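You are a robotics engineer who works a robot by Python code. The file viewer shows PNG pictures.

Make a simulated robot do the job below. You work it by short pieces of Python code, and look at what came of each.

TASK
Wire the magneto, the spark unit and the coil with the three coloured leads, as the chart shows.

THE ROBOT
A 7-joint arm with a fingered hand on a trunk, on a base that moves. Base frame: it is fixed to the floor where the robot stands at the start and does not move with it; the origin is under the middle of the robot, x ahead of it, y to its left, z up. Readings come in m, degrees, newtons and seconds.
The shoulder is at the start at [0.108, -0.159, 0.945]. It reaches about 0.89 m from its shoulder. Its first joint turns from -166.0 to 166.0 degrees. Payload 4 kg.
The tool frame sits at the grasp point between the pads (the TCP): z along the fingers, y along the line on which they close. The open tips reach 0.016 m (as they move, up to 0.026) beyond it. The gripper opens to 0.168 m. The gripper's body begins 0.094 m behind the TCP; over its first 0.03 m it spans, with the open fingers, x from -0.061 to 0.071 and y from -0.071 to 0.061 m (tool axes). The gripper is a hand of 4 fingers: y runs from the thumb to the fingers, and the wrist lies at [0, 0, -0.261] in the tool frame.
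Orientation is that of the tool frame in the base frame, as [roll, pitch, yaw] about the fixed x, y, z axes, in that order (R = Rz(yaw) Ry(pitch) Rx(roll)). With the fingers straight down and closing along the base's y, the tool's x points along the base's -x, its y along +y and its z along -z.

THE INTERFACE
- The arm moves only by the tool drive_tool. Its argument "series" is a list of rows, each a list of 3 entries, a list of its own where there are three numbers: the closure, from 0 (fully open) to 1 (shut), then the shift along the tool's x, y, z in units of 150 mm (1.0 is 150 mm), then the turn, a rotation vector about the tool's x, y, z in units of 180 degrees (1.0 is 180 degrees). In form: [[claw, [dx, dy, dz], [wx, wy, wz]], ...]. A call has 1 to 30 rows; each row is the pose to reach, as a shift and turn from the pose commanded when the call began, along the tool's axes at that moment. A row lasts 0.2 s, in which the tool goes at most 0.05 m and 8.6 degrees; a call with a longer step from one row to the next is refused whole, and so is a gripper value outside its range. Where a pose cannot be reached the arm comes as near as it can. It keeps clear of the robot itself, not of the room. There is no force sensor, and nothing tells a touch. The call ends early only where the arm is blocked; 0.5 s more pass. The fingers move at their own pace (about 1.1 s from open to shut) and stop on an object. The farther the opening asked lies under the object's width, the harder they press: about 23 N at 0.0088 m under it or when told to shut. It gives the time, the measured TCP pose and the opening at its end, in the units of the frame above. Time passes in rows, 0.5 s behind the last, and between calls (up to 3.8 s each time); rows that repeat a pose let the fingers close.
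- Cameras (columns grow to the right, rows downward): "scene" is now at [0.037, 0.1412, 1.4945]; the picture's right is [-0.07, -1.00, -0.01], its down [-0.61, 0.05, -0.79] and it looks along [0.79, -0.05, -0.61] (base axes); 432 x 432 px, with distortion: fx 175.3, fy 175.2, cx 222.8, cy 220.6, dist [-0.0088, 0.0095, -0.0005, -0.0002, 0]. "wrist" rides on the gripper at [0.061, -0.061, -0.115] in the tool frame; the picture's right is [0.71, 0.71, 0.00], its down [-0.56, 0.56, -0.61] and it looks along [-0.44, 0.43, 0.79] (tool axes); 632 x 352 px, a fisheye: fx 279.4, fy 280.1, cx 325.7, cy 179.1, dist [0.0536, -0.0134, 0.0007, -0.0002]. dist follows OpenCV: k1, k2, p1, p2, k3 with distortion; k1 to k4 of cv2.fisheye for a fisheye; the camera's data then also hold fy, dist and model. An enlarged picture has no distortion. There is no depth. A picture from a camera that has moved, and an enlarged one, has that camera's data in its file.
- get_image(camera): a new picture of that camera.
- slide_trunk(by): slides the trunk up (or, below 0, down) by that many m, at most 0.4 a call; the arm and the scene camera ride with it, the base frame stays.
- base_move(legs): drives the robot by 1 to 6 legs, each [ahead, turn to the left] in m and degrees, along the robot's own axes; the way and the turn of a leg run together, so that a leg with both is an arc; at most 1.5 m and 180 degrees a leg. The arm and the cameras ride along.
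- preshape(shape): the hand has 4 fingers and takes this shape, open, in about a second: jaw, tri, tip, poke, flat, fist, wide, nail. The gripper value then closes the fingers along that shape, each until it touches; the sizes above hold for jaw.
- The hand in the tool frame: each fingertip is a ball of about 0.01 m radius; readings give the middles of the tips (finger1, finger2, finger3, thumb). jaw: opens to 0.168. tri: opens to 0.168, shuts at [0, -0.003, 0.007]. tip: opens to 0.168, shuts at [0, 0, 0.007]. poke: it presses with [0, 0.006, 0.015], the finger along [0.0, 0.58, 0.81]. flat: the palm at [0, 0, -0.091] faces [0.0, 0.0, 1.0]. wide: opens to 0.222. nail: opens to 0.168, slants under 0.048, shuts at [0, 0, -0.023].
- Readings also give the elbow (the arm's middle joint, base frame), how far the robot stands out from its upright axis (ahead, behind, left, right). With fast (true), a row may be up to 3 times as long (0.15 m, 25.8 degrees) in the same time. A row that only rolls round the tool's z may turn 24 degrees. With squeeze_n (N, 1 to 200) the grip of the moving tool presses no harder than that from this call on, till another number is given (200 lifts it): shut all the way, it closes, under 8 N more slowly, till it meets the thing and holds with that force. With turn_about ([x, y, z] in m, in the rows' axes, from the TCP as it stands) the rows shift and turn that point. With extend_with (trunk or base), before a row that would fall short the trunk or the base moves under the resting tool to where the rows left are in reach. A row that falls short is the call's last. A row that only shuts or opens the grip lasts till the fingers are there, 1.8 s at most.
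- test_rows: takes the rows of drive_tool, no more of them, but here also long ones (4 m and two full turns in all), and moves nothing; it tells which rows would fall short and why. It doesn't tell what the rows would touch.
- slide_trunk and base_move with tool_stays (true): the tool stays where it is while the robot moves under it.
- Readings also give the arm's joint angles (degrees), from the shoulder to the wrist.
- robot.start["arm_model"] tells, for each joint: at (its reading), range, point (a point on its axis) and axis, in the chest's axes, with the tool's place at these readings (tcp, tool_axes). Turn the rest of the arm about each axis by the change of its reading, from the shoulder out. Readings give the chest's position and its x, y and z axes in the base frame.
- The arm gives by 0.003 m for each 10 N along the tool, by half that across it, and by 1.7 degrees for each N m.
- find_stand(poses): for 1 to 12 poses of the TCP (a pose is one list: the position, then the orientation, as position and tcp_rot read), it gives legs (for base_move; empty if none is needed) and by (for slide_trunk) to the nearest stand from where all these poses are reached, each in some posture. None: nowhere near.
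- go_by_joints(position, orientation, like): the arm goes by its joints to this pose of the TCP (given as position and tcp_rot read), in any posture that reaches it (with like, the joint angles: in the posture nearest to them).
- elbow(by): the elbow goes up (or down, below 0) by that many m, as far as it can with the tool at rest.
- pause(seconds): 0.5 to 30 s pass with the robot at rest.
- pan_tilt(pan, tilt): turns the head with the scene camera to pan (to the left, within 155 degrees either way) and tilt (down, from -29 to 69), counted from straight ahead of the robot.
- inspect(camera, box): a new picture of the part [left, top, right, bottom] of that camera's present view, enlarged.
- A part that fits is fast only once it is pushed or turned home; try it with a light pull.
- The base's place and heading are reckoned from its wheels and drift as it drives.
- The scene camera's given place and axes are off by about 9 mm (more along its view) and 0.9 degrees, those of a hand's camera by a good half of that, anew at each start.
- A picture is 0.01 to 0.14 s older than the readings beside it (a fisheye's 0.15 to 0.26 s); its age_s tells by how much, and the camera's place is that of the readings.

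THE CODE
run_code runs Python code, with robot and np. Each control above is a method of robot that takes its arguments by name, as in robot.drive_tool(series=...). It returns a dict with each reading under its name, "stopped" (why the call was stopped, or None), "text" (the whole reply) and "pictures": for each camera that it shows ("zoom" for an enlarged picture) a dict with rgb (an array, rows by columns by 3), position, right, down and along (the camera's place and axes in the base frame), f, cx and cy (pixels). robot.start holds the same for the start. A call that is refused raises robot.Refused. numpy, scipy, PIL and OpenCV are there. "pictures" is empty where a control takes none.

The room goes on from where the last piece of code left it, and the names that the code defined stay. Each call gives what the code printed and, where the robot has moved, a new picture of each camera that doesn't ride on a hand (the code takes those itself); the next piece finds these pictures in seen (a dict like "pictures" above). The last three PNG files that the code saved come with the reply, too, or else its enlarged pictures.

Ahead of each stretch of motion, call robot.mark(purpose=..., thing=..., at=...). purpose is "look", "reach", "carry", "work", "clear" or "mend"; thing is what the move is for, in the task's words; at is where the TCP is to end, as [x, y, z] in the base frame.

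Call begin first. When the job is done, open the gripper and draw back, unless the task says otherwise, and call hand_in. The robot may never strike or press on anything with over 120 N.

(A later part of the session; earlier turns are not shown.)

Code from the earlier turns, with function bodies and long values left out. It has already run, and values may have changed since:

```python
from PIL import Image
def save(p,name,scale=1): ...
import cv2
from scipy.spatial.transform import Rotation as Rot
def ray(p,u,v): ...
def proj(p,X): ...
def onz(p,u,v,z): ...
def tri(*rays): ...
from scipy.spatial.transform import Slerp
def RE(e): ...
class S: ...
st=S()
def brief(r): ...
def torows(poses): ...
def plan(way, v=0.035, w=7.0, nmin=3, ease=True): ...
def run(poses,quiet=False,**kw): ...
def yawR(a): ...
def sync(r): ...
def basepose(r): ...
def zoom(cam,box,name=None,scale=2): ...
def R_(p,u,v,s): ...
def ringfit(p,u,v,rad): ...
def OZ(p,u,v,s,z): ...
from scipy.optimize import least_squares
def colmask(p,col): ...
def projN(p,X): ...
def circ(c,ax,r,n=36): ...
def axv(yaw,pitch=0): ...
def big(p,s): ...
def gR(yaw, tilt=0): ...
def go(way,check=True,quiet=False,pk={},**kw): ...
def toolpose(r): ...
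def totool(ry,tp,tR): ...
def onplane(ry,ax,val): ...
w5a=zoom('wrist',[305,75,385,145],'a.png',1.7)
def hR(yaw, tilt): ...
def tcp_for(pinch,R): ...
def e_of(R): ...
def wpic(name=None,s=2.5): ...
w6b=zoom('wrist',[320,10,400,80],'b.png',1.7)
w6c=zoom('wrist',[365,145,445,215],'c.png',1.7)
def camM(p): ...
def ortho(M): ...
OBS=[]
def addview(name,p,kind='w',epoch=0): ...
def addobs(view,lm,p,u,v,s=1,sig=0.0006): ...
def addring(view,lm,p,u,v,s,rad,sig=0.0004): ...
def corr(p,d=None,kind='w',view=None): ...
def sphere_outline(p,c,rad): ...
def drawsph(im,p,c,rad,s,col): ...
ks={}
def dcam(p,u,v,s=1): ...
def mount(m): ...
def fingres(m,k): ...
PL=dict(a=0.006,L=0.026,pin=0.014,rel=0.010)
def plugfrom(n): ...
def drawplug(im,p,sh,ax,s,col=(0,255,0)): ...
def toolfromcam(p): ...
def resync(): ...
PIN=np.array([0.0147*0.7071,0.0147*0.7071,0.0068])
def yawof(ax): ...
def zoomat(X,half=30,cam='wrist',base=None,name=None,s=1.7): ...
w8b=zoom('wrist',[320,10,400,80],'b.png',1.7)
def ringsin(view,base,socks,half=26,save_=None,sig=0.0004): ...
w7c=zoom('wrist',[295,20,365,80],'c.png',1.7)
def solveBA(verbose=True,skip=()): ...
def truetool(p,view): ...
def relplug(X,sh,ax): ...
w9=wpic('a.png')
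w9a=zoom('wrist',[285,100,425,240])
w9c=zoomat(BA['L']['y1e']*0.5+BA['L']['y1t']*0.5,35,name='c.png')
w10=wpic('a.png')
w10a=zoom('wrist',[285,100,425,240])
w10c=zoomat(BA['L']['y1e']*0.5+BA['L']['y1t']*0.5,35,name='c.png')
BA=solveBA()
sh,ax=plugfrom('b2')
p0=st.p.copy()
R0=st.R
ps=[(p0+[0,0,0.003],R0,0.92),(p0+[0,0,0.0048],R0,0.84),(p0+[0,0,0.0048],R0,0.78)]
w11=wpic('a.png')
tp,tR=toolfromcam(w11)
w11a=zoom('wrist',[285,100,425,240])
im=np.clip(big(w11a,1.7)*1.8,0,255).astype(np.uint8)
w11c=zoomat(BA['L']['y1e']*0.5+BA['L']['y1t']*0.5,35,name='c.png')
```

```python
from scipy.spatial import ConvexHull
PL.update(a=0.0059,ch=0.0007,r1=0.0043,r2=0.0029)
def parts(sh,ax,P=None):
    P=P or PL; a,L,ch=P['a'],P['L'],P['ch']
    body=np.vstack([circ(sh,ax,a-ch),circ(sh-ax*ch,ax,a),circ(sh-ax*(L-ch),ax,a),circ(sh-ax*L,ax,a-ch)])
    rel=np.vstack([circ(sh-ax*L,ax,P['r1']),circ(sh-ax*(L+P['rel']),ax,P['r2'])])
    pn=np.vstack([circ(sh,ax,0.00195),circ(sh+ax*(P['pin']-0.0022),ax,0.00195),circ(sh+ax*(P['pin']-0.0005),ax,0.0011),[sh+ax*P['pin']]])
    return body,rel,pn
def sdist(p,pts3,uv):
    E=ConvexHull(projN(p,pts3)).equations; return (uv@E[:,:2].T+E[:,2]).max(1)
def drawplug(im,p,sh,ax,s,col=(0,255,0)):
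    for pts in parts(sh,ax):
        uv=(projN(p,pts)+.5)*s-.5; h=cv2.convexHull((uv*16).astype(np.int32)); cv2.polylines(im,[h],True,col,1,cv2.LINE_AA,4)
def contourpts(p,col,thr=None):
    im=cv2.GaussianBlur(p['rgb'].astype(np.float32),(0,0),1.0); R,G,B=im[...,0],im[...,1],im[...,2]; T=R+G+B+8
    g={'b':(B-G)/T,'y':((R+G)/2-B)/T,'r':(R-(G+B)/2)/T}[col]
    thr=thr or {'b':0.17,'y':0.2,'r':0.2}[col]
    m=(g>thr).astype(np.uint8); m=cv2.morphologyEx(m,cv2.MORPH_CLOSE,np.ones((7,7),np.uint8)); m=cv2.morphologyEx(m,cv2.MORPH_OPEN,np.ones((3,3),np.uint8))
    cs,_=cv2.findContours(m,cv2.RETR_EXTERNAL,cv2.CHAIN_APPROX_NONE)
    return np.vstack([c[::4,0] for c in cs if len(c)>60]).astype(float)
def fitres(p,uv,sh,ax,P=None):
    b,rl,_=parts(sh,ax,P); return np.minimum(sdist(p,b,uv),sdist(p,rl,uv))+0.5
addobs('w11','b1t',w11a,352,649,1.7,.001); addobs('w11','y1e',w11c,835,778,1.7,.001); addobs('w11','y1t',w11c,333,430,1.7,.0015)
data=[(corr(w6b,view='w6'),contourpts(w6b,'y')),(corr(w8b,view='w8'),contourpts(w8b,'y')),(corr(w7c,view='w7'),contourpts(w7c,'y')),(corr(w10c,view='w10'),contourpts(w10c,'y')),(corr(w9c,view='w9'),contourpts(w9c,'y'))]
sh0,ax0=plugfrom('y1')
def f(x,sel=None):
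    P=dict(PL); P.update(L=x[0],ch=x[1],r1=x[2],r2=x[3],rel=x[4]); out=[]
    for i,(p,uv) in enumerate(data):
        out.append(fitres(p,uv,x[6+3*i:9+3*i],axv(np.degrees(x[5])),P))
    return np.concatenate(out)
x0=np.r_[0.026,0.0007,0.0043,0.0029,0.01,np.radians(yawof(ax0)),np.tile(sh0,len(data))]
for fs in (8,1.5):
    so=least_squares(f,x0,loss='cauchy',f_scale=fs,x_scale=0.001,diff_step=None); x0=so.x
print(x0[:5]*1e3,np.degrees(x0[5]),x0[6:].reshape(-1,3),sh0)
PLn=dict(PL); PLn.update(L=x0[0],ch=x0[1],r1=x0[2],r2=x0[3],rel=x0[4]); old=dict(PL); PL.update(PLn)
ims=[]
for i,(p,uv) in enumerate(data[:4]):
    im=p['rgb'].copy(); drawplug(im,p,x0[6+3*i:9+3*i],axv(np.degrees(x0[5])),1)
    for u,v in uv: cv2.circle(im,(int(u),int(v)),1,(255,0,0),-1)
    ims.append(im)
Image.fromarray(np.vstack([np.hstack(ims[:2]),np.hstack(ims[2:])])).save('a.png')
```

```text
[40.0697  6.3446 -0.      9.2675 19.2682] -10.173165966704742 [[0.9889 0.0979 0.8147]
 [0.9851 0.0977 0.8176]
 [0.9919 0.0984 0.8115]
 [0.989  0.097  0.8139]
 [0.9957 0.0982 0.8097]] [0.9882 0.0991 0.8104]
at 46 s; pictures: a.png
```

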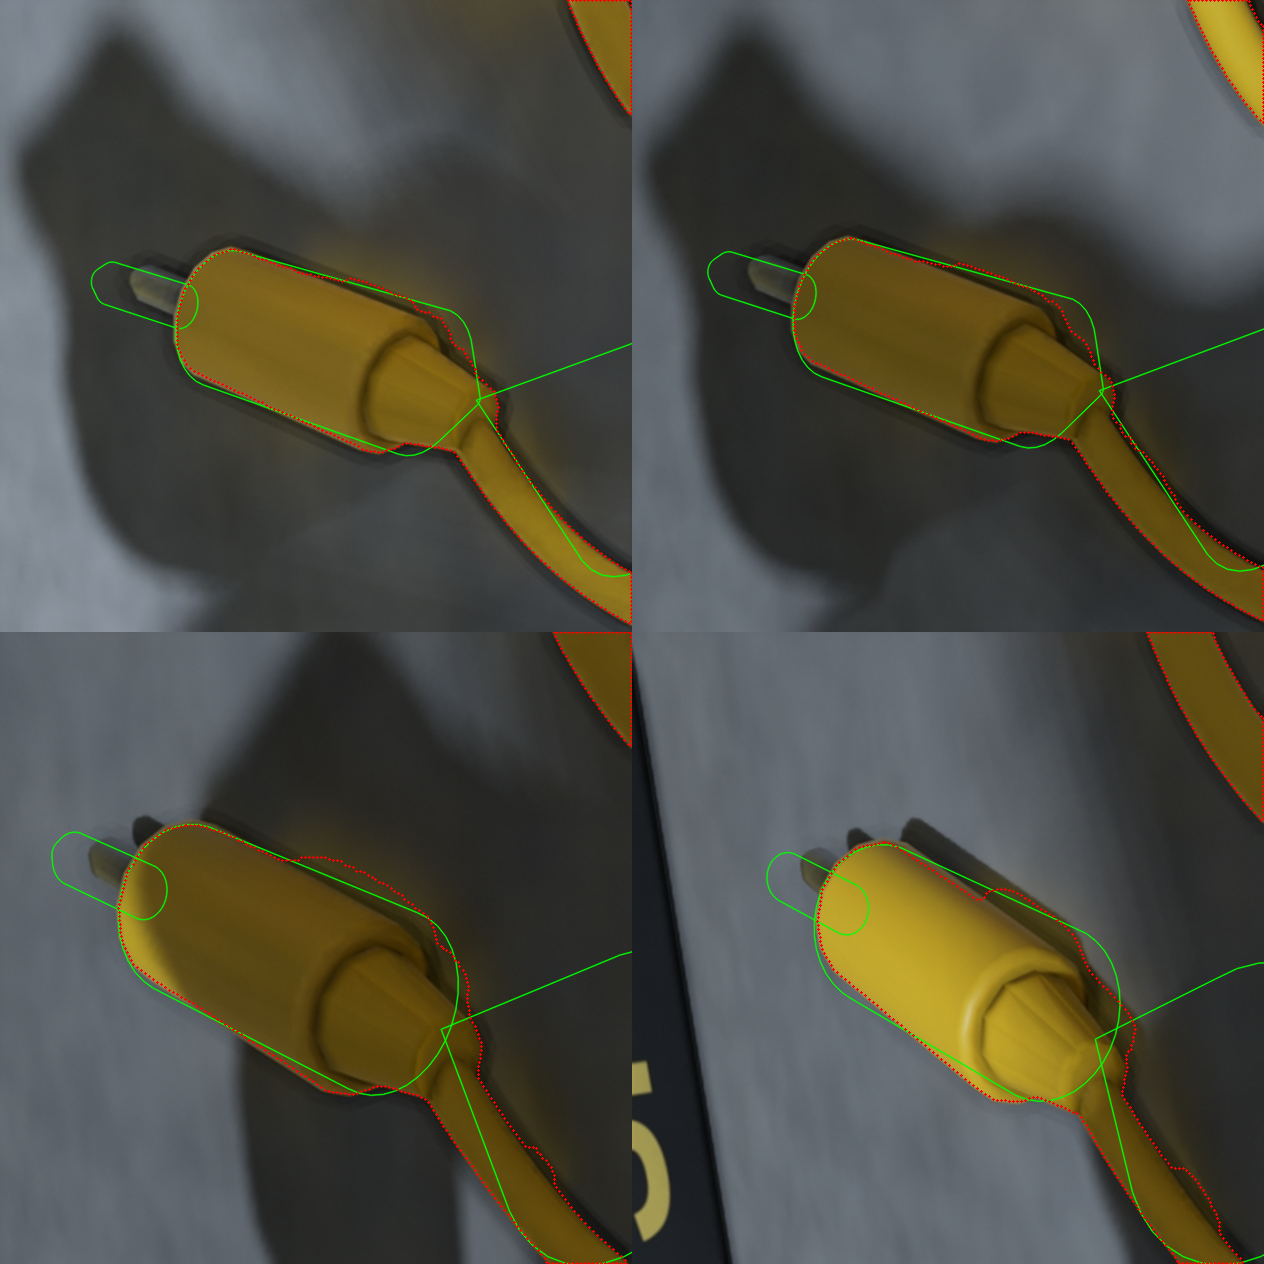

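```python
PL.update(old)
def mk(p,view,s,b,rl,pn): return (corr(p,view=view),[(np.array(x,float).reshape(-1,2)+.5)/s-.5 for x in (b,rl,pn)])
def silres(d,sh,ax,P=None):
    p,pts=d; return np.concatenate([sdist(p,pt,uv)/p['f']*0.17/0.0001 for pt,uv in zip(parts(sh,ax,P),pts) if len(uv)])
D=[('y1',mk(w10c,'w10',1.7,[(313,487),(321,530),(346,578),(480,690),(615,796),(660,800),(768,612),(757,567),(720,540),(600,456),(478,367),(430,353),(385,360),(345,398),(322,440)],[(690,796),(760,821),(837,742),(825,712),(775,640)],[(287,392),(293,420),(315,367),(348,384),(318,443)])),
('y1',mk(w6b,'w6',1.7,[(296,555),(305,605),(328,638),(470,701),(615,765),(640,771),(744,580),(720,547),(560,483),(395,420),(360,428),(320,470)],[(690,755),(778,766),(846,695),(838,668),(752,604)],[(220,478),(243,452),(234,509),(315,475),(293,533)])),
('b1',mk(w6c,'w6',1.7,[(292,490),(298,523),(460,638),(625,755),(650,754),(757,610),(745,583),(580,475),(412,368),(390,365),(340,395),(305,445)],[(665,753),(812,813),(869,740),(765,636)],[(196,350),(210,334),(240,337),(208,380),(330,398),(300,444)])),
('b2',mk(w5a,'w5',1.7,[(445,460),(446,600),(449,770),(470,790),(520,799),(575,793),(603,700),(605,455),(590,430),(458,433)],[(467,428),(486,310),(510,294),(572,340),(582,425)],[(501,810),(546,810),(502,900),(542,900),(520,927)])),
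('b2',mk(w9a,'w9',1.7,[(396,420),(402,453),(500,533),(598,613),(717,520),(703,490),(650,452),(485,337),(455,339),(420,365)],[(650,623),(728,665),(781,612),(725,535)],[(356,335),(365,322),(385,324),(427,353),(403,386),(362,350)]))]
keys=['a','L','ch','r1','r2','rel','pin']
def f(x):
    P=dict(zip(keys,x[:7])); out=[]
    for i,(n,d) in enumerate(D):
        q=x[7+4*i:11+4*i]; out+=[silres(d,q[:3],axv(np.degrees(q[3])),P),[(q[2]-0.8104)/0.001]]
    return np.concatenate(out)
x0=np.r_[[PL[k] for k in keys],np.concatenate([np.r_[plugfrom(n)[0],np.radians(yawof(plugfrom(n)[1]))] for n,_ in D])]
so=least_squares(f,x0,loss='soft_l1',x_scale=0.001); x=so.x
print(dict(zip(keys,np.round(x[:7]*1e3,2))),'rms',np.std(so.fun))
for i,(n,d) in enumerate(D): print(n,x[7+4*i:10+4*i],np.degrees(x[10+4*i]),plugfrom(n)[0],yawof(plugfrom(n)[1]))
PL.update(zip(keys,x[:7]))
```

```text
{'a': np.float64(5.88), 'L': np.float64(25.65), 'ch': np.float64(0.26), 'r1': np.float64(4.59), 'r2': np.float64(2.73), 'rel': np.float64(10.23), 'pin': np.float64(13.32)} rms 1.2304077642975284
y1 [0.9917 0.0979 0.8099] -16.26907096016096 [0.9882 0.0991 0.8104] -13.176207009395267
y1 [0.9886 0.0989 0.8105] -13.547316381997298 [0.9882 0.0991 0.8104] -13.176207009395267
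b1 [0.9458 0.195  0.8077] -9.161464493556597 [0.944  0.1931 0.8105] -9.090678455048735
b2 [0.9385 0.1556 0.8105] -6.963783246130889 [0.9388 0.1556 0.8105] -6.917152823331472
b2 [0.9409 0.1574 0.809 ] -6.396016915647594 [0.9388 0.1556 0.8105] -6.917152823331472
at 46 s; pictures: none, as the robot has not moved
```

```python
OBS[:]=[o for o in OBS if not (o[0] in('w9','w11','w10') and o[1][0] in 'yb')]
for v,b in (('w9',w9),('w11',w11),('w10',w10)):
    u,vv=proj(corr(b),BA['L']['mL']); 
    if v!='w10': c=addring(v,'mL',b,u,vv,1,10,0.001); print(v,c-[u,vv])
BA=solveBA()
def fitplug(d,sh,yaw,zsig=0.001,z0=None,pitchsig=1e-4,pitch0=0,verbose=True):
    z0=BA['zt']+0.006 if z0 is None else z0
    def f(x): return np.r_[silres(d,x[:3],axv(np.degrees(x[3]),np.degrees(x[4]))),(x[2]-z0)/zsig,(np.degrees(x[4])-pitch0)/pitchsig]
    so=least_squares(f,np.r_[sh,np.radians(yaw),np.radians(pitch0)],loss='soft_l1',x_scale=0.001); x=so.x
    sd=np.sqrt(np.diag(np.linalg.inv(so.jac.T@so.jac)))
    if verbose: print('plug',x[:3],'yaw,pitch',np.degrees(x[3:]),'sd',sd[:3]*1e3,np.degrees(sd[3:]),'rms',round(float(np.std(so.fun)),2))
    return x[:3],axv(*np.degrees(x[3:]))
d9=mk(w9a,'w9',1.7,[(396,420),(402,453),(500,533),(598,613),(717,520),(703,490),(650,452),(485,337),(455,339),(420,365)],[(650,623),(728,665),(781,612),(725,535)],[(356,335),(365,322),(385,324),(427,353),(403,386),(362,350)])
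d11=mk(w11a,'w11',1.7,[(362,355),(370,385),(470,466),(565,540),(590,549),(470,276),(445,268),(410,275),(375,315)],[(612,547),(690,582),(745,530),(733,512),(685,462)],[(326,270),(335,260),(352,260),(392,288),(370,319),(332,291)])
for nm,d,p in (('w9',d9,w9a),('w11',d11,w11a)):
    tp,tR=truetool(p,nm)
    for zs in (0.0002,0.05):
        s_,a_=fitplug(d,sh,-7,zs); print(nm,'pinch',relplug(tp+tR.apply(PIN),s_,a_),'tips',[relplug(tp+tR.apply(t),s_,a_) for t in ([0.028,0,0.007],[0,0.028,0.007])])
```

```text
w9 [ 0.2473 -2.1962]
w11 [ 0.3027 -2.3072]
cost 32.92743079675956 n 91
wrist mount mm [-1.367 -1.955  3.935] +- [0.2866 0.9992 1.7185] deg [-0.2274 -0.2251  0.0144] +- [0.1014 0.1056 0.0791]
zt,zs,x0,k [0.8029 0.8478 1.0588 0.0234] +- [0.0011 0.001  0.0014 0.0029]
kn [ 0.0626 -0.0433  0.0111  0.0115]
w8 [-0.2796  0.2052  1.4964] [-0.0292  0.0083 -0.0383]
s8 [-0.0224 -0.0023  0.0103] [-0.0022 -0.0132  0.0162]
w7 [-1.3235  0.2471  0.3159] [ 0.0806 -0.0193  0.136 ]
w9 [ 0.0986 -0.0135 -0.4491] [-0.0744 -0.0191  0.0309]
w10 [ 0.7154  0.2429 -0.3563] [-0.0162  0.0525  0.0139]
w11 [-0.1055 -0.4777 -1.5105] [-0.0695 -0.0081 -0.0436]
plug [0.9401 0.1577 0.8089] yaw,pitch [-6.5606 -0.    ] sd [0.2154 0.1381 0.1574] [0.2367 0.0001] rms 1.44
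w9 pinch [21.6158 -2.8241  8.0946] tips [array([ 24.3339, -22.6081,   3.7077]), array([23.9898, 16.9883,  3.6366])]
plug [0.9401 0.1576 0.809 ] yaw,pitch [-6.5501 -0.    ] sd [0.3353 0.1989 0.2561] [0.2524 0.0001] rms 1.44
w9 pinch [21.5672 -2.7828  8.0537] tips [array([ 24.289 , -22.5663,   3.6668]), array([23.9376, 17.03  ,  3.5957])]
plug [0.9423 0.1539 0.8093] yaw,pitch [-6.2751  0.    ] sd [0.4647 0.2478 0.3086] [0.209  0.0001] rms 1.6
w11 pinch [26.1879  1.3391  7.8988] tips [array([ 28.9919, -18.4307,   3.502 ]), array([28.4592, 21.1636,  3.441 ])]
plug [0.9417 0.1536 0.8097] yaw,pitch [-6.1686 -0.    ] sd [0.3691 0.2011 0.2617] [0.1863 0.0001] rms 1.47
w11 pinch [25.6582  1.7477  7.505 ] tips [array([ 28.499 , -18.0169,   3.1082]), array([27.8927, 21.5763,  3.0473])]
at 46 s; pictures: none, as the robot has not moved
```

```python
T,M=mount(BA['w'])
for nm,p,u,v,s in (('w10',w10a,987,392,1.7),('w9',w9,1146,314,2.5),('w11',w11,1142,316,2.5)):
    d=M@dcam(p,u,v,s); X=T+d*(-0.0111-T[1])/d[1]; X[1]=0
    tp,tR=truetool(p,nm); print(nm,'knuckle tool',X,'height over mat',(tp+tR.apply(X))[2]-BA['zt'], tp+tR.apply(X))
# disc radius
for u,v in ((1095-632,176),(708-632,455),(1162-632,260)):
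    d=M@dcam(ks['f1'],u,v); X=T+d*(-0.0105-T[1])/d[1]; print(np.hypot(X[0]-BA['kn'][0],X[2]-BA['kn'][1]))
for u,v in ((900,240),(1000,300),(1100,345),(1200,385),(1300,420)):
    print('yellow cable',OZ(corr(w11,view='w11'),u,v,2.5,BA['zt']+0.002))
```

```text
w10 knuckle tool [ 0.0479  0.     -0.0409] height over mat 0.02070404247836599 [0.8627 0.1313 0.8236]
w9 knuckle tool [ 0.0626  0.     -0.0435] height over mat 0.015961417918150755 [0.8551 0.1206 0.8189]
w11 knuckle tool [ 0.0621  0.     -0.0433] height over mat 0.016232348312964606 [0.8535 0.1217 0.8191]
0.010546877550644049
0.010557473471809574
0.010367186732677657
yellow cable [0.9295 0.1241 0.8049]
yellow cable [0.8998 0.129  0.8049]
yellow cable [0.8766 0.1297 0.8049]
yellow cable [0.8577 0.1291 0.8049]
yellow cable [0.8415 0.1274 0.8049]
at 46 s; pictures: none, as the robot has not moved
```

```python
def cmd_for(true_now,des_p,des_R):
    tp,tR=true_now; return st.p+(np.array(des_p)-tp), (des_R*tR.inv())*st.R
tn=truetool(w11a,'w11'); sh,ax=fitplug(d11,sh,-7,0.0005)
Rd=hR(yawof(ax),54); tipO=np.array([0.0278*0.5,0.0278*0.5,0.007])
pinch=sh-ax*0.0205; pd=tcp_for(pinch,Rd); pd[2]+= (sh[2]+0.0037)-(pd+Rd.apply(tipO))[2]
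print(relplug(pd+Rd.apply(PIN),sh,ax),relplug(pd+Rd.apply(tipO),sh,ax))
cp,cR=cmd_for(tn,pd,Rd); print((cp-st.p)*1e3)
robot.mark(purpose='mend',thing='blue lead plug',at=[float(x) for x in cp])
r=go([((st.p+cp)/2+[0,0,0.0015],Slerp([0,1],Rot.concatenate([st.R,cR]))(0.5),0.78),(cp,cR,0.78)],pk=dict(v=0.004,ease=False))
```

```text
plug [0.9419 0.1537 0.8096] yaw,pitch [-6.1998  0.    ] sd [0.397  0.2149 0.2752] [0.1883 0.0001] rms 1.52
[20.5     0.      7.8284] [23.2523  0.      3.7   ]
[ 6.1923 -2.3071  0.0301]
t 46.8 pos [0.9269, 0.1556, 0.8328] rot [-135.8, 35.2, -126.9] w 0.0364 stopped None
  q [67.4, -100.0, 28.2, 132.5, 25.0, -29.2, -105.3] elbow [0.5866, 0.1651, 1.2398] base [0.3505, 0.2887, -11.9] trunk [-0.508, 0.082]
  tips [[0.0289, -0.0001, 0.0068], [0.0007, 0.0278, 0.0071], [-0.0282, 0.0, 0.0072], [-0.0001, -0.0284, 0.0073]]
  err mm [ 1.7105 -0.7313 -0.1611] deg [ 0.2218 -0.1783 -0.173 ]
at 47 s; pictures: scene
```

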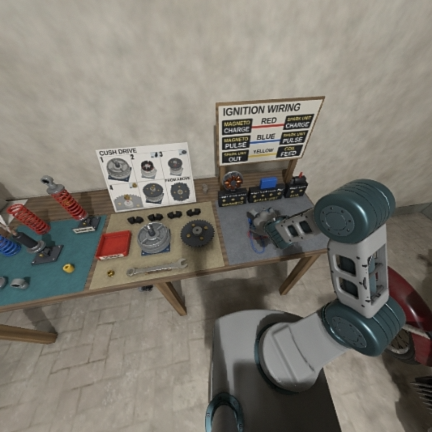

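```python
def look(nm,socks=('sP','sS'),gain=1.8,box=[285,100,425,240]):
    w=wpic('a.png'); z=zoom('wrist',box); addview(nm,z); ringsin(nm,w,socks)
    Image.fromarray(np.clip(big(z,1.7)*gain,0,255).astype(np.uint8)).save('b.png'); return w,z
w12,w12a=look('w12'); print(toolfromcam(w12)[0],st.p)
w12m=zoomat(BA['L']['mL'],26,name='c.png',s=1)
```

```text
sP offset mm [ 0.1017 -0.228 ]
sS offset mm [ 0.1067 -0.2748]
[0.9257 0.1563 0.8325] [0.9252 0.1563 0.833 ]
at 47 s; pictures: a.png, b.png, c.png
```

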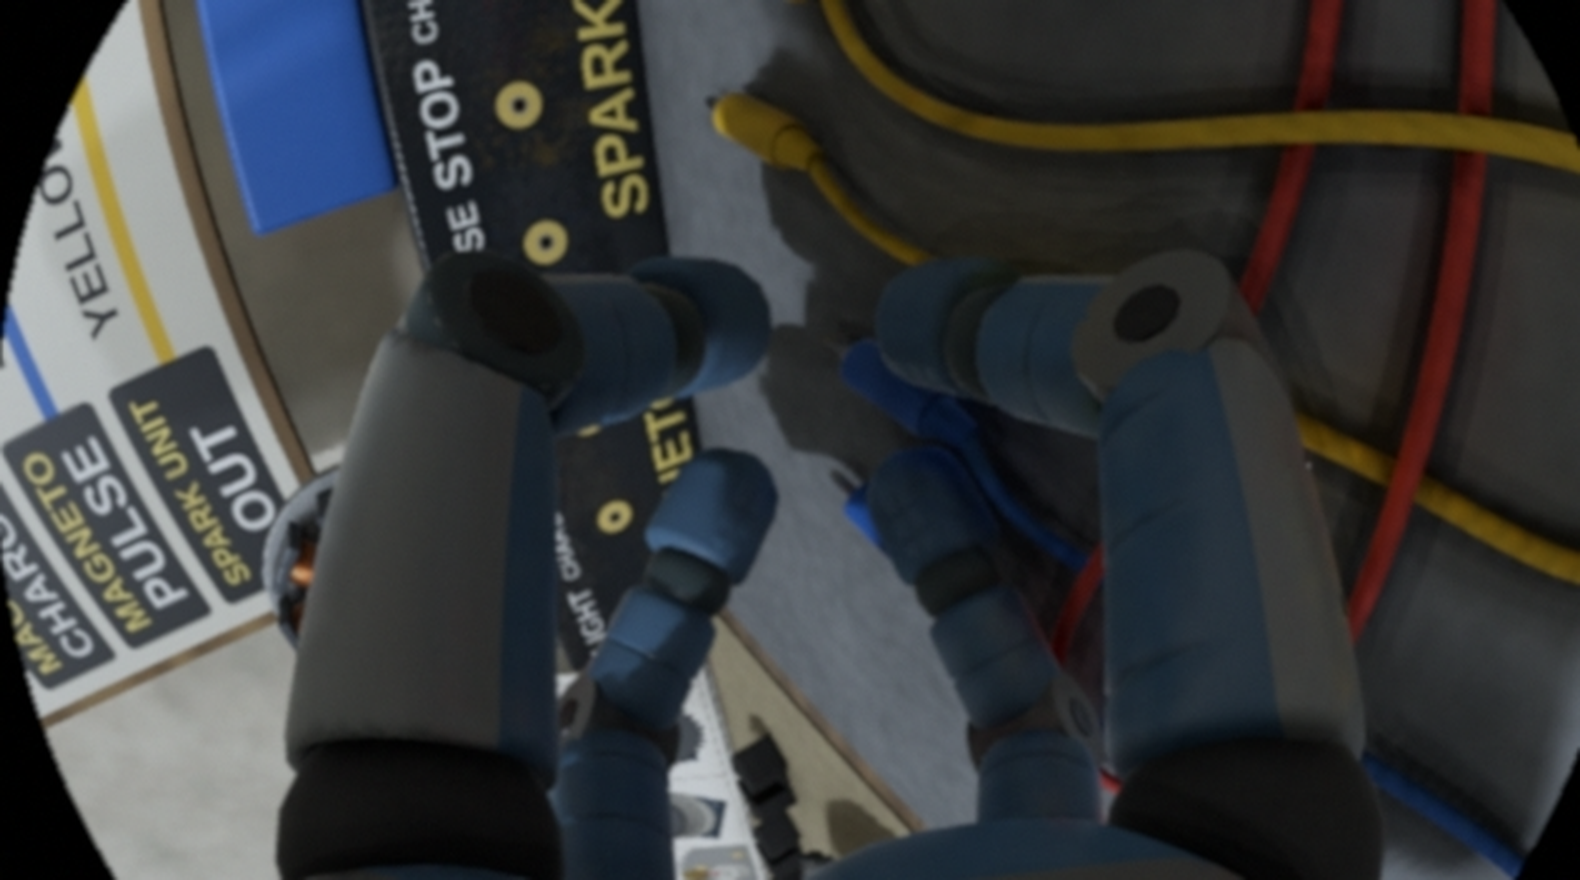

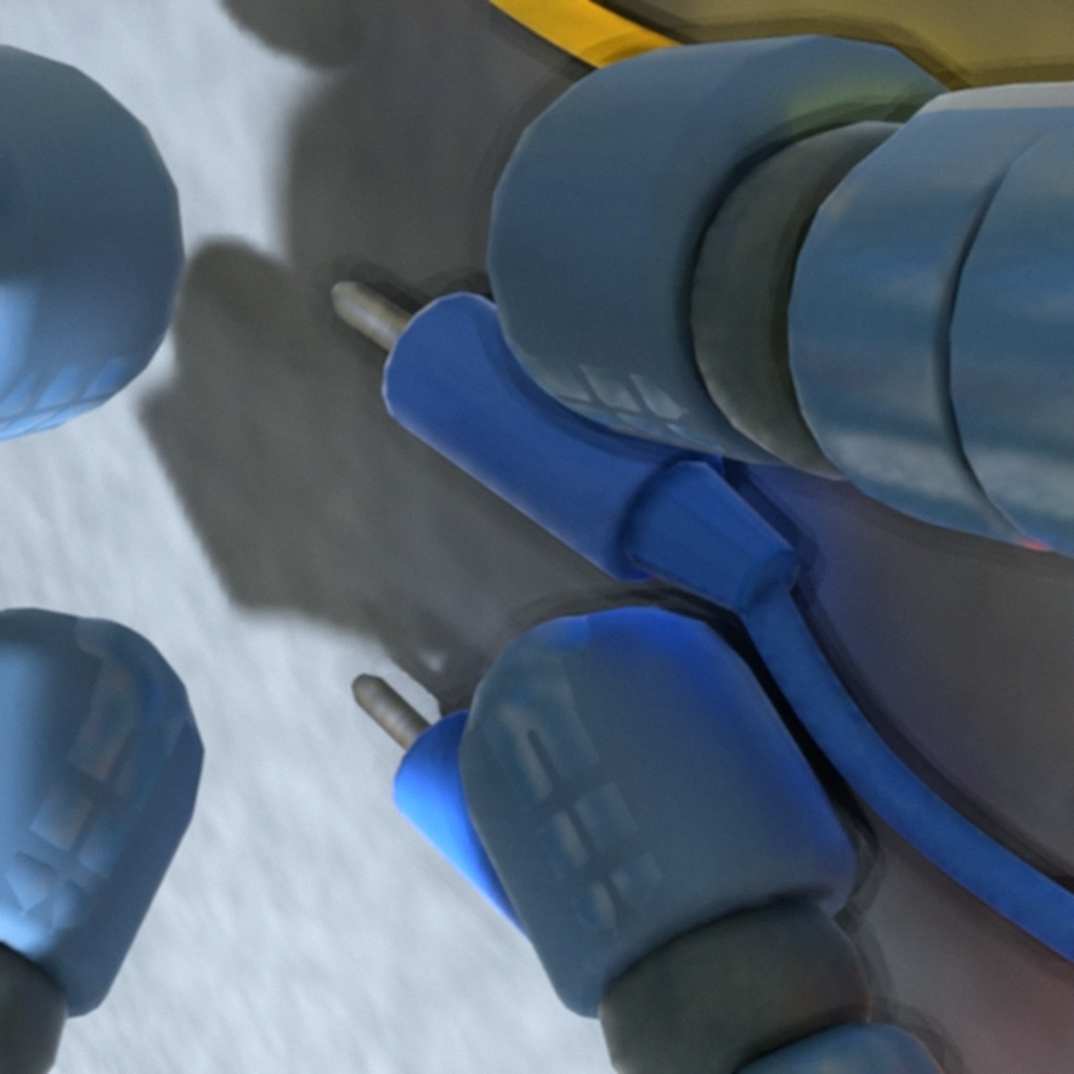

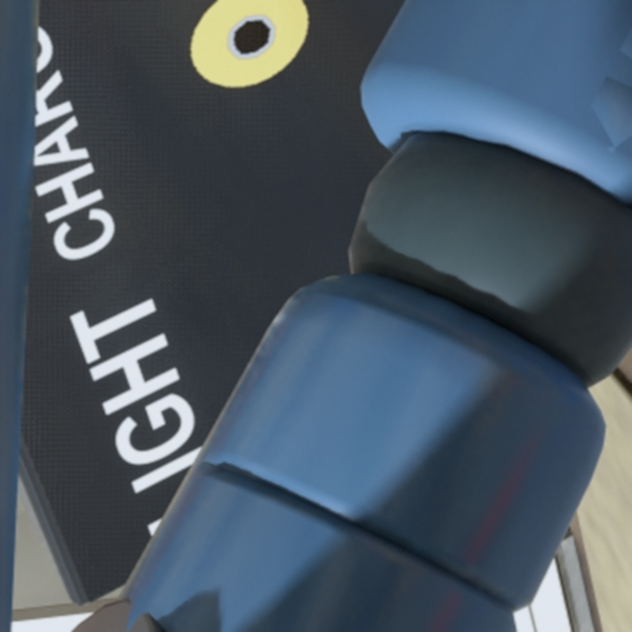

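```python
OBS[:]=[o for o in OBS if not (o[0] in('w9','w11','w10') and o[1]=='mL')]
for v,b in (('w9',w9),('w11',w11)):
    u,vv=proj(corr(b),BA['L']['mC']); c=addring(v,'mC',b,u,vv,1,10,0.001); print(v,c-[u,vv])
ringsin('w12',w12,['mC'],save_='a.png')
BA=solveBA()
d12=mk(w12a,'w12',1.7,[(383,385),(388,414),(500,494),(615,575),(640,580),(724,470),(490,298),(462,293),(435,300),(398,340)],[(660,578),(735,612),(797,565),(788,545),(728,482)],[(331,293),(340,281),(358,282),(410,314),(388,351),(337,314)])
d9=(corr(w9a,view='w9'),d9[1]); d11=(corr(w11a,view='w11'),d11[1])
for nm,d,p in (('w9',d9,w9a),('w11',d11,w11a),('w12',d12,w12a)):
    tp,tR=truetool(p,nm)
    for zs in (0.0002,0.05):
        s_,a_=fitplug(d,sh,-7,zs); print(nm,'pinch',relplug(tp+tR.apply(PIN),s_,a_),'tips',relplug(tp+tR.apply(tipO),s_,a_))
```

```text
w9 [-0.2917  0.1776]
w11 [0.3896 0.499 ]
mC offset mm [0.2845 0.7545]
cost 26.342358698742167 n 94
wrist mount mm [-1.5454 -1.3359  3.9634] +- [0.2799 0.9905 1.6853] deg [-0.0963 -0.1753 -0.0531] +- [0.0996 0.1031 0.0768]
zt,zs,x0,k [0.8036 0.8482 1.0576 0.0189] +- [0.0011 0.001  0.0014 0.0029]
kn [ 0.0623 -0.0436  0.011   0.0112]
s8 [0.0052 0.003  0.0249] [-0.0045 -0.0065  0.0073]
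w7 [-1.2057  0.1314  0.0864] [ 0.0511 -0.0202  0.1066]
w9 [ 0.0809  0.044  -0.5512] [-0.0286  0.0158 -0.0383]
w10 [ 0.7014  0.231  -0.4481] [-0.0149  0.0439  0.0198]
w11 [-0.1984 -0.3701 -1.1678] [-0.0053 -0.0314 -0.0255]
w12 [-0.208   0.1462  0.4274] [ 0.0228 -0.0356  0.0313]
plug [0.9396 0.1575 0.8093] yaw,pitch [-6.5025 -0.    ] sd [0.3078 0.1819 0.2272] [0.2441 0.0001] rms 1.45
w9 pinch [21.1385 -2.6811  7.6484] tips [23.6082 -2.6716  3.345 ]
plug [0.9399 0.1577 0.8091] yaw,pitch [-6.5998 -0.    ] sd [0.33   0.1975 0.2516] [0.2464 0.0001] rms 1.44
w9 pinch [21.4534 -2.9496  7.9161] tips [23.9231 -2.9443  3.6127]
plug [0.9422 0.154  0.8097] yaw,pitch [-6.3324  0.    ] sd [0.2705 0.1489 0.1787] [0.1774 0.0001] rms 1.49
w11 pinch [25.7292  1.4229  7.4958] tips [28.1912  1.4492  3.188 ]
plug [0.942  0.1539 0.8098] yaw,pitch [-6.294 -0.   ] sd [0.3675 0.1993 0.2599] [0.1824 0.0001] rms 1.47
w11 pinch [25.5415  1.5669  7.3524] tips [28.0035  1.5948  3.0447]
plug [0.9431 0.153  0.8096] yaw,pitch [-6.5212  0.    ] sd [0.1989 0.144  0.158 ] [0.2049 0.0001] rms 1.44
w12 pinch [20.2843  1.7193  7.118 ] tips [23.0234  1.7296  2.9808]
plug [0.9431 0.153  0.8096] yaw,pitch [-6.5208  0.    ] sd [0.3052 0.2102 0.255 ] [0.2082 0.0001] rms 1.44
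w12 pinch [20.2992  1.7074  7.1318] tips [23.0383  1.7177  2.9946]
at 47 s; pictures: a.png
```

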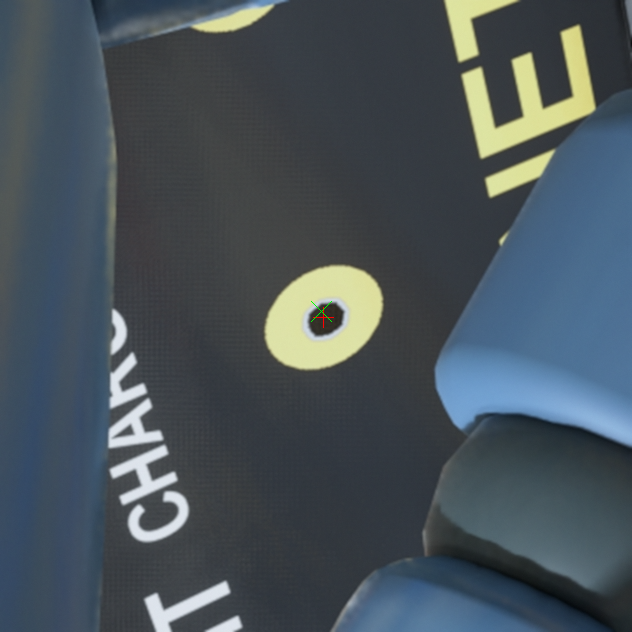

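```python
sh,ax=s_,a_; lat=np.cross([0,0,1],ax); p0=st.p.copy(); R0=st.R; dl=-lat*0.0014
ps=[(p0+dl*0.6+[0,0,-0.0015],R0,0.805),(p0+dl+[0,0,-0.003],R0,0.83),(p0+dl+[0,0,-0.0046],R0,0.855),(p0+dl+[0,0,-0.0053],R0,0.855),(p0+dl+[0,0,-0.0055],R0,0.895)]
r=run(ps,squeeze_n=200)
w13=wpic('a.png'); w13a=zoom('wrist',[285,100,425,240]); Image.fromarray(np.clip(big(w13a,1.7)*1.8,0,255).astype(np.uint8)).save('b.png')
```

```text
t 49.5 pos [0.9252, 0.1556, 0.8295] rot [-135.8, 35.2, -126.9] w 0.0205 stopped None
  q [67.4, -99.8, 29.2, 132.5, 25.0, -30.1, -105.0] elbow [0.5909, 0.1671, 1.2349] base [0.3505, 0.2887, -11.9] trunk [-0.508, 0.082]
  tips [[0.0123, -0.0004, 0.0024], [-0.0005, 0.0142, 0.0052], [-0.0078, 0.0, 0.0015], [-0.0002, -0.0127, 0.0037]]
  err mm [0.1695 0.6597 2.0389] deg [ 0.2218 -0.1783 -0.173 ]
at 50 s; pictures: scene, a.png, b.png
```

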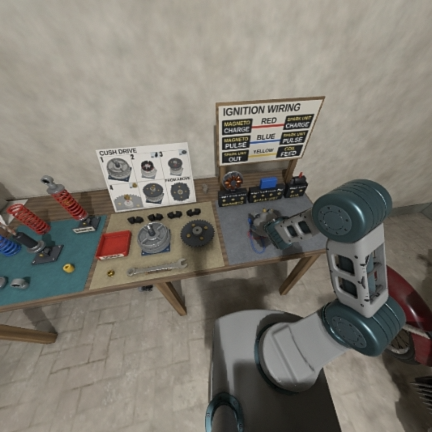

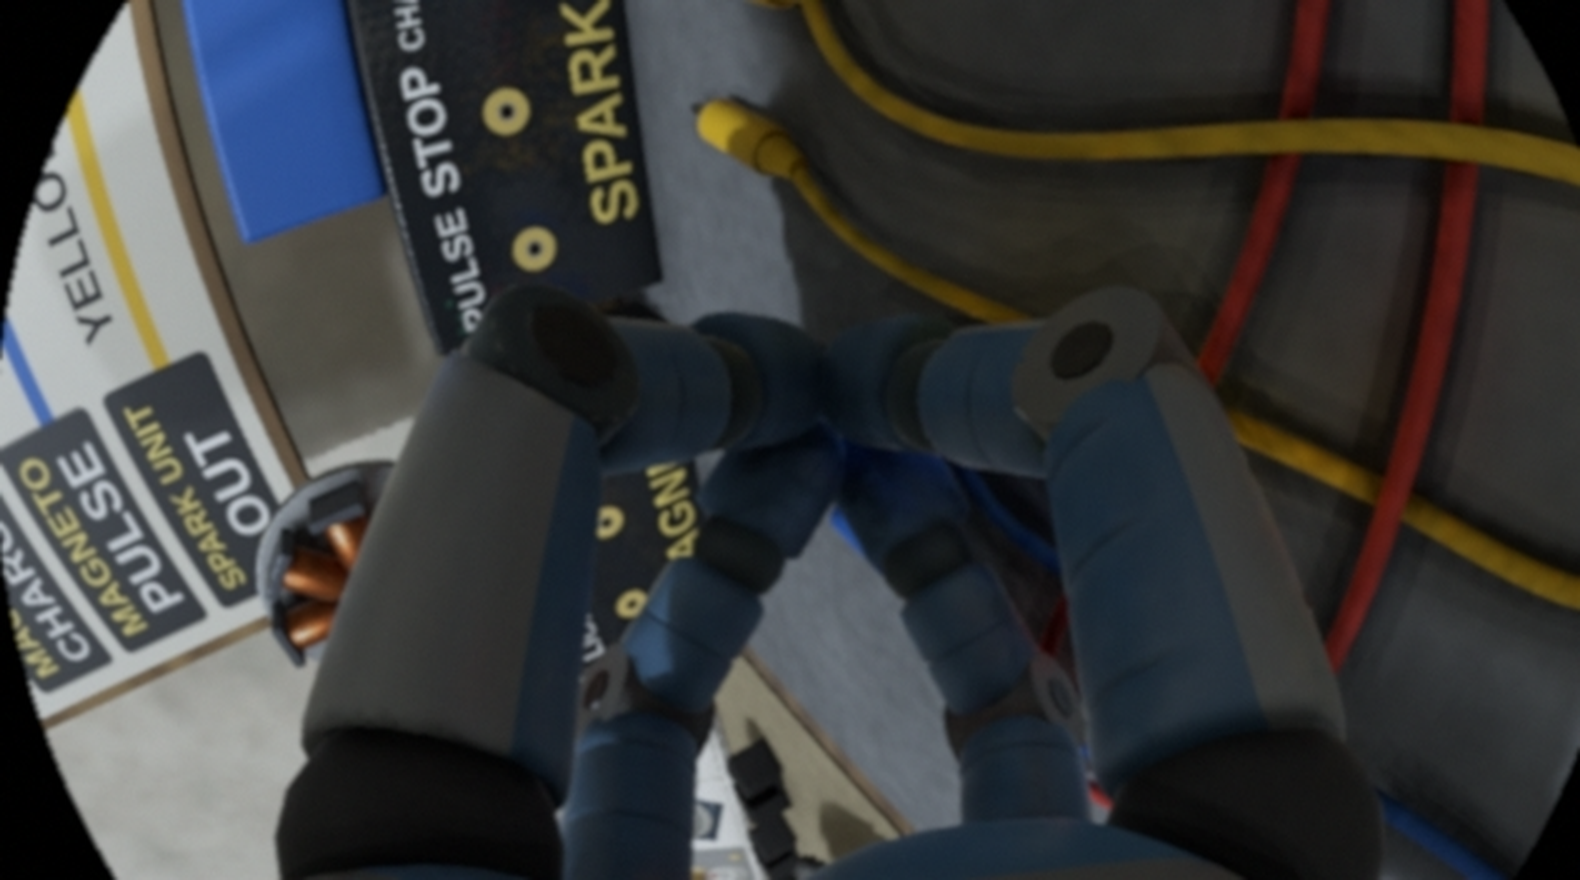

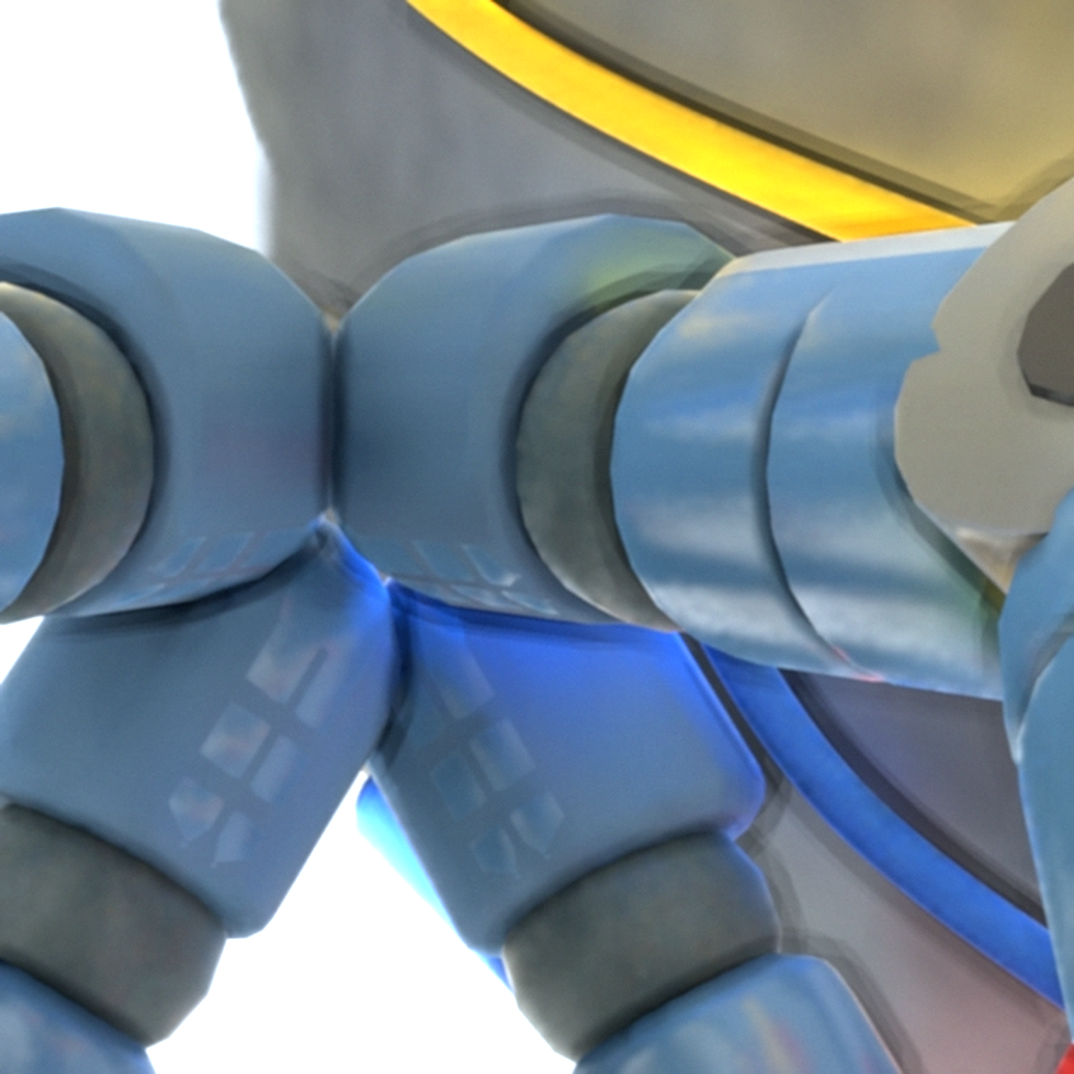

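```python
w13=wpic(); w13a=zoom('wrist',[285,100,425,240]); addview('w13',w13a); ringsin('w13',w13,['sP','sS','mL'],save_='a.png')
r=robot.pause(seconds=0.5); brief(r)
BA=solveBA(); T,M=mount(BA['w'])
for nm,(u,v),sg in (('f1',(1082,348),1),('th',(566,342),-1)):
    d=M@dcam(w13,u,v,2.5); X=T+d*((-0.0111-T[1])/d[1] if sg>0 else (0.0111-T[0])/d[0]); print(nm,X)
d12=(corr(w12a,view='w12'),d12[1]); s_,a_=fitplug(d12,sh,-7,0.0005)
tp,tR=truetool(w13a,'w13'); print('w13 pinch',relplug(tp+tR.apply(PIN),s_,a_))
for t in r['fingertips']: print(relplug(tp+tR.apply(t),s_,a_))
d11=(corr(w11a,view='w11'),d11[1]); s1_,a1_=fitplug(d11,sh,-7,0.0005)
tp,tR=truetool(w10a,'w10'); print('w10 pinch',relplug(tp+tR.apply(PIN),s1_,a1_))
for t in [[0.0137, 0.0002, 0.0085], [-0.0004, 0.011, 0.0101]]: print(relplug(tp+tR.apply(t),s1_,a1_))
Image.fromarray(np.clip(big(w13a,1.7)*1.8,0,255).astype(np.uint8)).save('b.png')
zD=zoomat(sh,36,'scene',name='c.png',s=2.5)
```

```text
sP offset mm [-0.5555  0.0148]
sS offset mm [-0.6226 -0.1048]
mL offset mm [-0.5599  0.162 ]
t 50.0 pos [0.9252, 0.1555, 0.8297] rot [-135.7, 35.2, -126.9] w 0.0216 stopped None
  q [67.4, -99.8, 29.2, 132.5, 25.1, -30.1, -105.0] elbow [0.5909, 0.1671, 1.2349] base [0.3505, 0.2887, -11.9] trunk [-0.508, 0.082]
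  tips [[0.0131, 0.0014, 0.0027], [-0.0005, 0.0142, 0.0052], [-0.0092, 0.0005, 0.001], [-0.0005, -0.0141, 0.0031]]
  err mm [0.1695 0.5597 2.2389] deg [ 0.1727 -0.2439 -0.2305]
cost 26.52113631642338 n 97
wrist mount mm [-1.5511 -1.3279  3.9767] +- [0.2709 0.9789 1.6815] deg [-0.0973 -0.1733 -0.054 ] +- [0.0954 0.1006 0.0748]
zt,zs,x0,k [0.8037 0.8483 1.0576 0.019 ] +- [0.0011 0.001  0.0013 0.0028]
kn [ 0.0623 -0.0436  0.011   0.0112]
w7 [-1.2465  0.1479  0.0403] [ 0.0531 -0.0232  0.1046]
w9 [ 0.0434  0.0545 -0.5945] [-0.0276  0.0111 -0.0408]
w10 [ 0.6621  0.2413 -0.4944] [-0.0137  0.0403  0.0163]
w11 [-0.2363 -0.3591 -1.214 ] [-0.0044 -0.0358 -0.0278]
w12 [-0.2432  0.1592  0.3845] [ 0.0235 -0.0408  0.0301]
w13 [ 0.2324 -0.0971  0.2513] [-0.0057  0.0317  0.0123]
f1 [ 0.0537 -0.0111 -0.0417]
th [ 0.0111 -0.055  -0.0421]
plug [0.9431 0.153  0.8096] yaw,pitch [-6.5157  0.    ] sd [0.2751 0.1912 0.2278] [0.2075 0.0001] rms 1.44
w13 pinch [21.1196  0.5372  3.3012]
[21.8258 -7.7565  9.28  ]
[19.4801 10.9158  8.3338]
[13.5854  7.3324 23.6123]
[ 9.4277 -9.148  25.7032]
plug [0.942  0.1539 0.8098] yaw,pitch [-6.3034 -0.    ] sd [0.3458 0.1877 0.2412] [0.1813 0.0001] rms 1.48
w10 pinch [25.3429  1.9078  4.7428]
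[21.4563 -7.6906  7.9846]
[18.6002  9.8781  9.077 ]
at 50 s; pictures: scene, a.png, b.png, c.png
```

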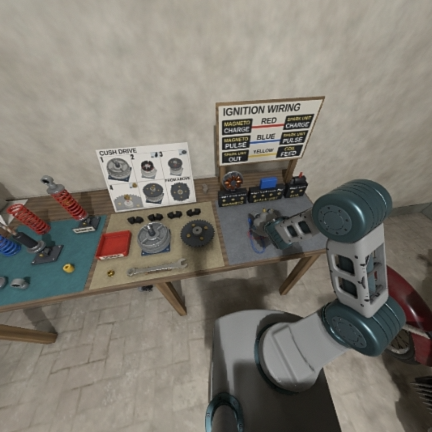

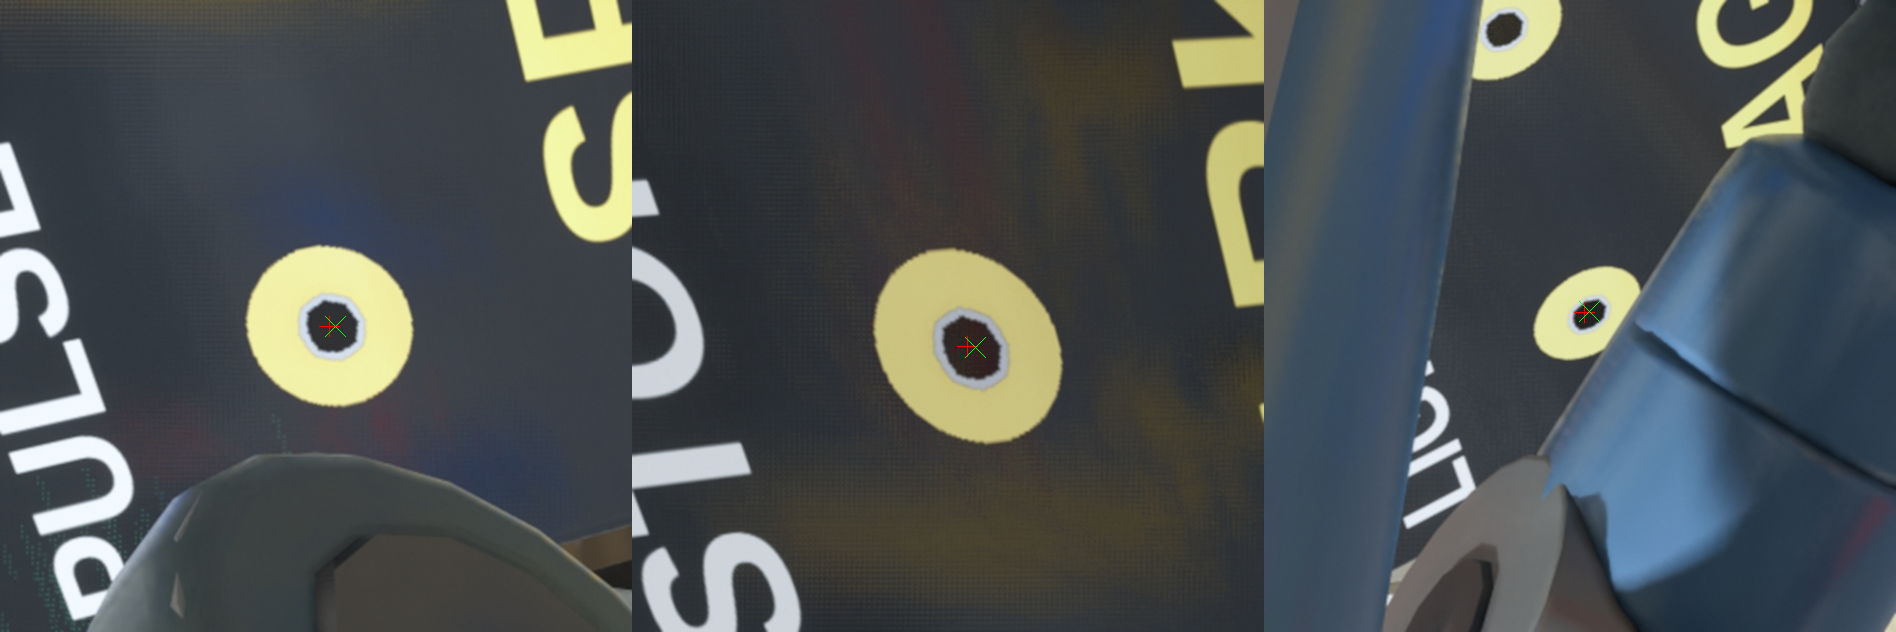

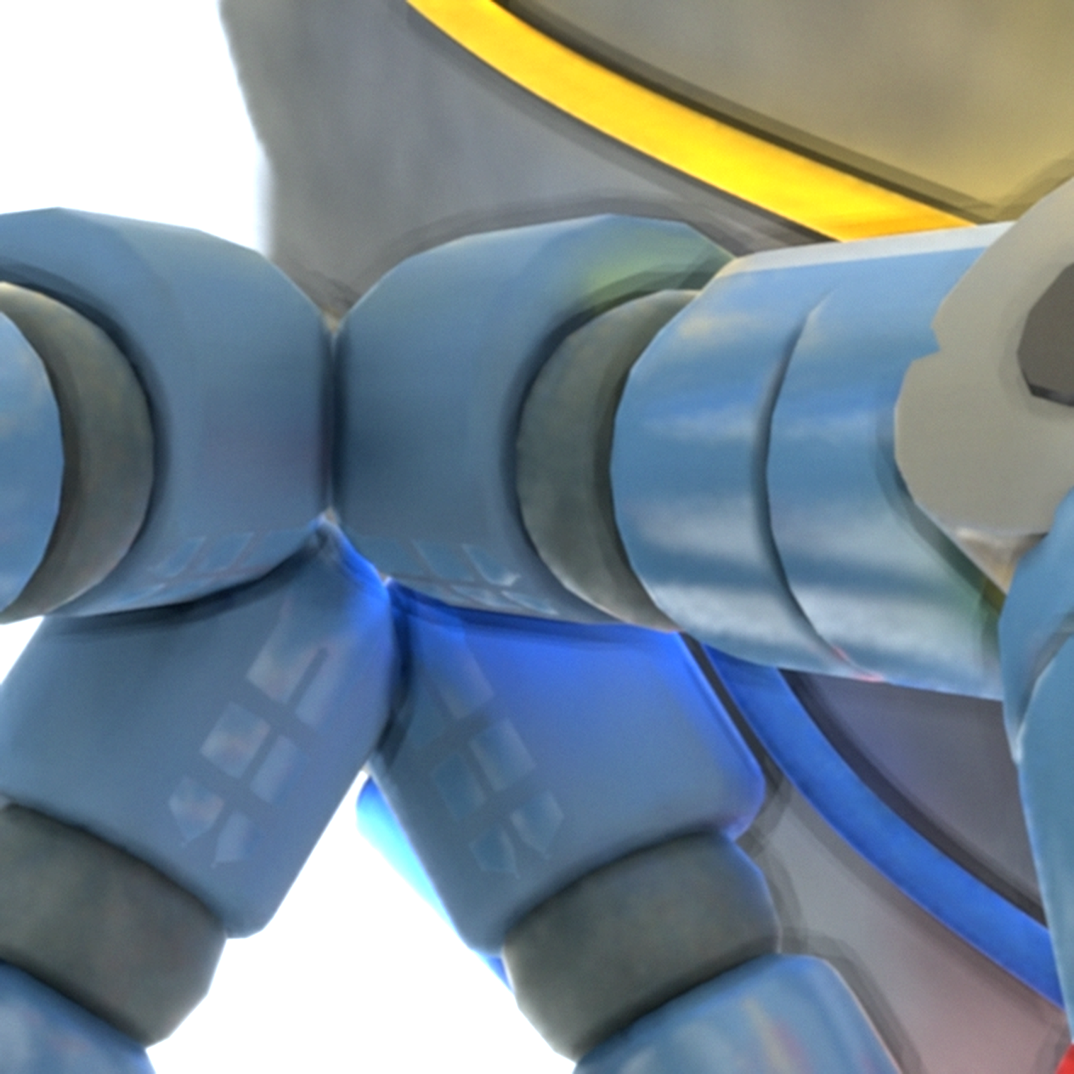

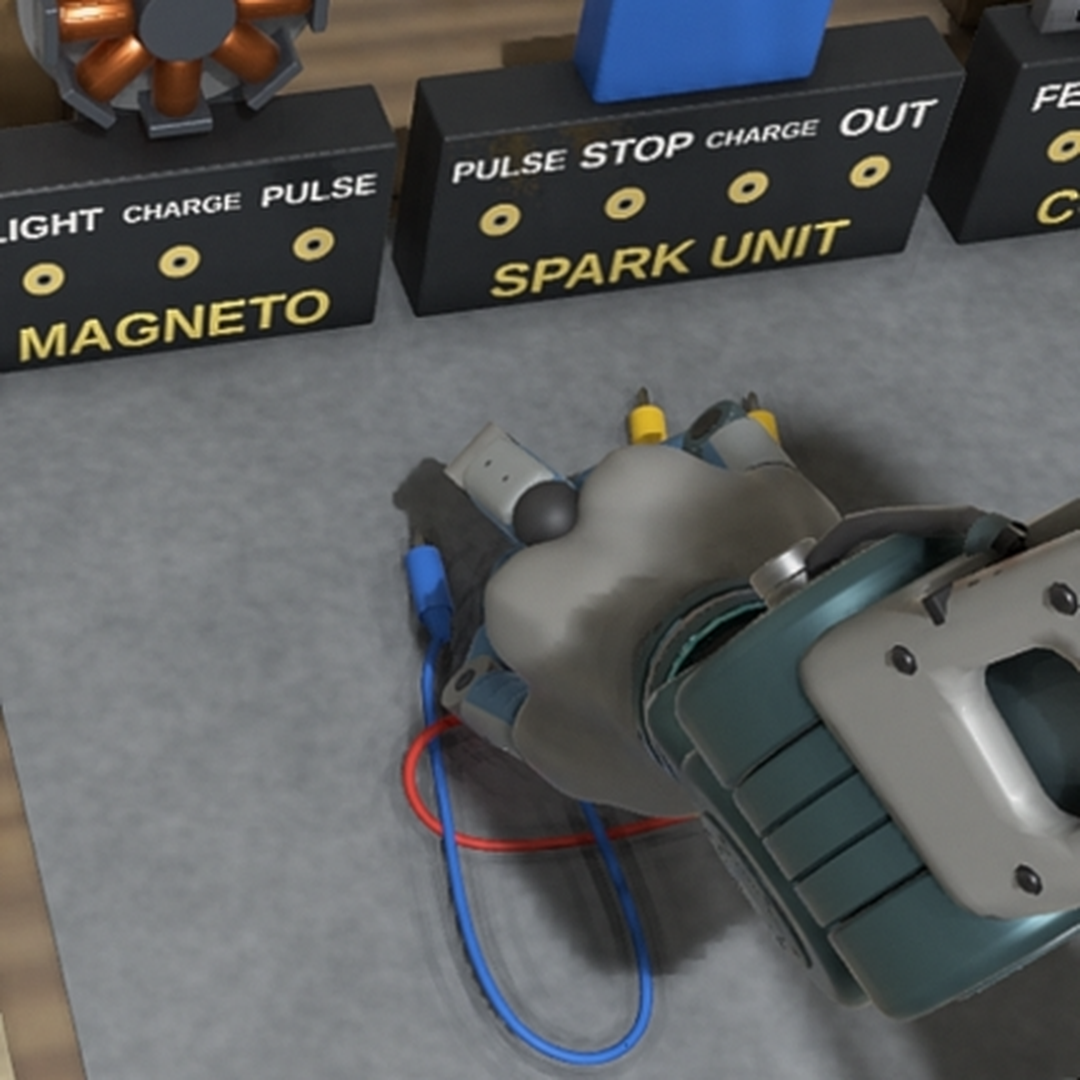

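```python
ims=[]
for p,nm,(s0,a0) in ((w10a,'w10',(s1_,a1_)),(w13a,'w13',(s_,a_))):
    im=np.clip(big(p,1.7)*2.2,0,255).astype(np.uint8); c=corr(p,view=nm)
    drawplug(im,c,s0,a0,1.7); drawplug(im,c,s0+[0,0,0.005],a0,1.7,(255,0,0)); ims.append(im[150:850,200:900])
Image.fromarray(np.hstack(ims)).save('a.png')
z=zoom('wrist',[312,125,342,155]); Image.fromarray(np.clip(z['rgb']*2.5,0,255).astype(np.uint8)).save('b.png')
```

```text
at 50 s; pictures: a.png, b.png
```

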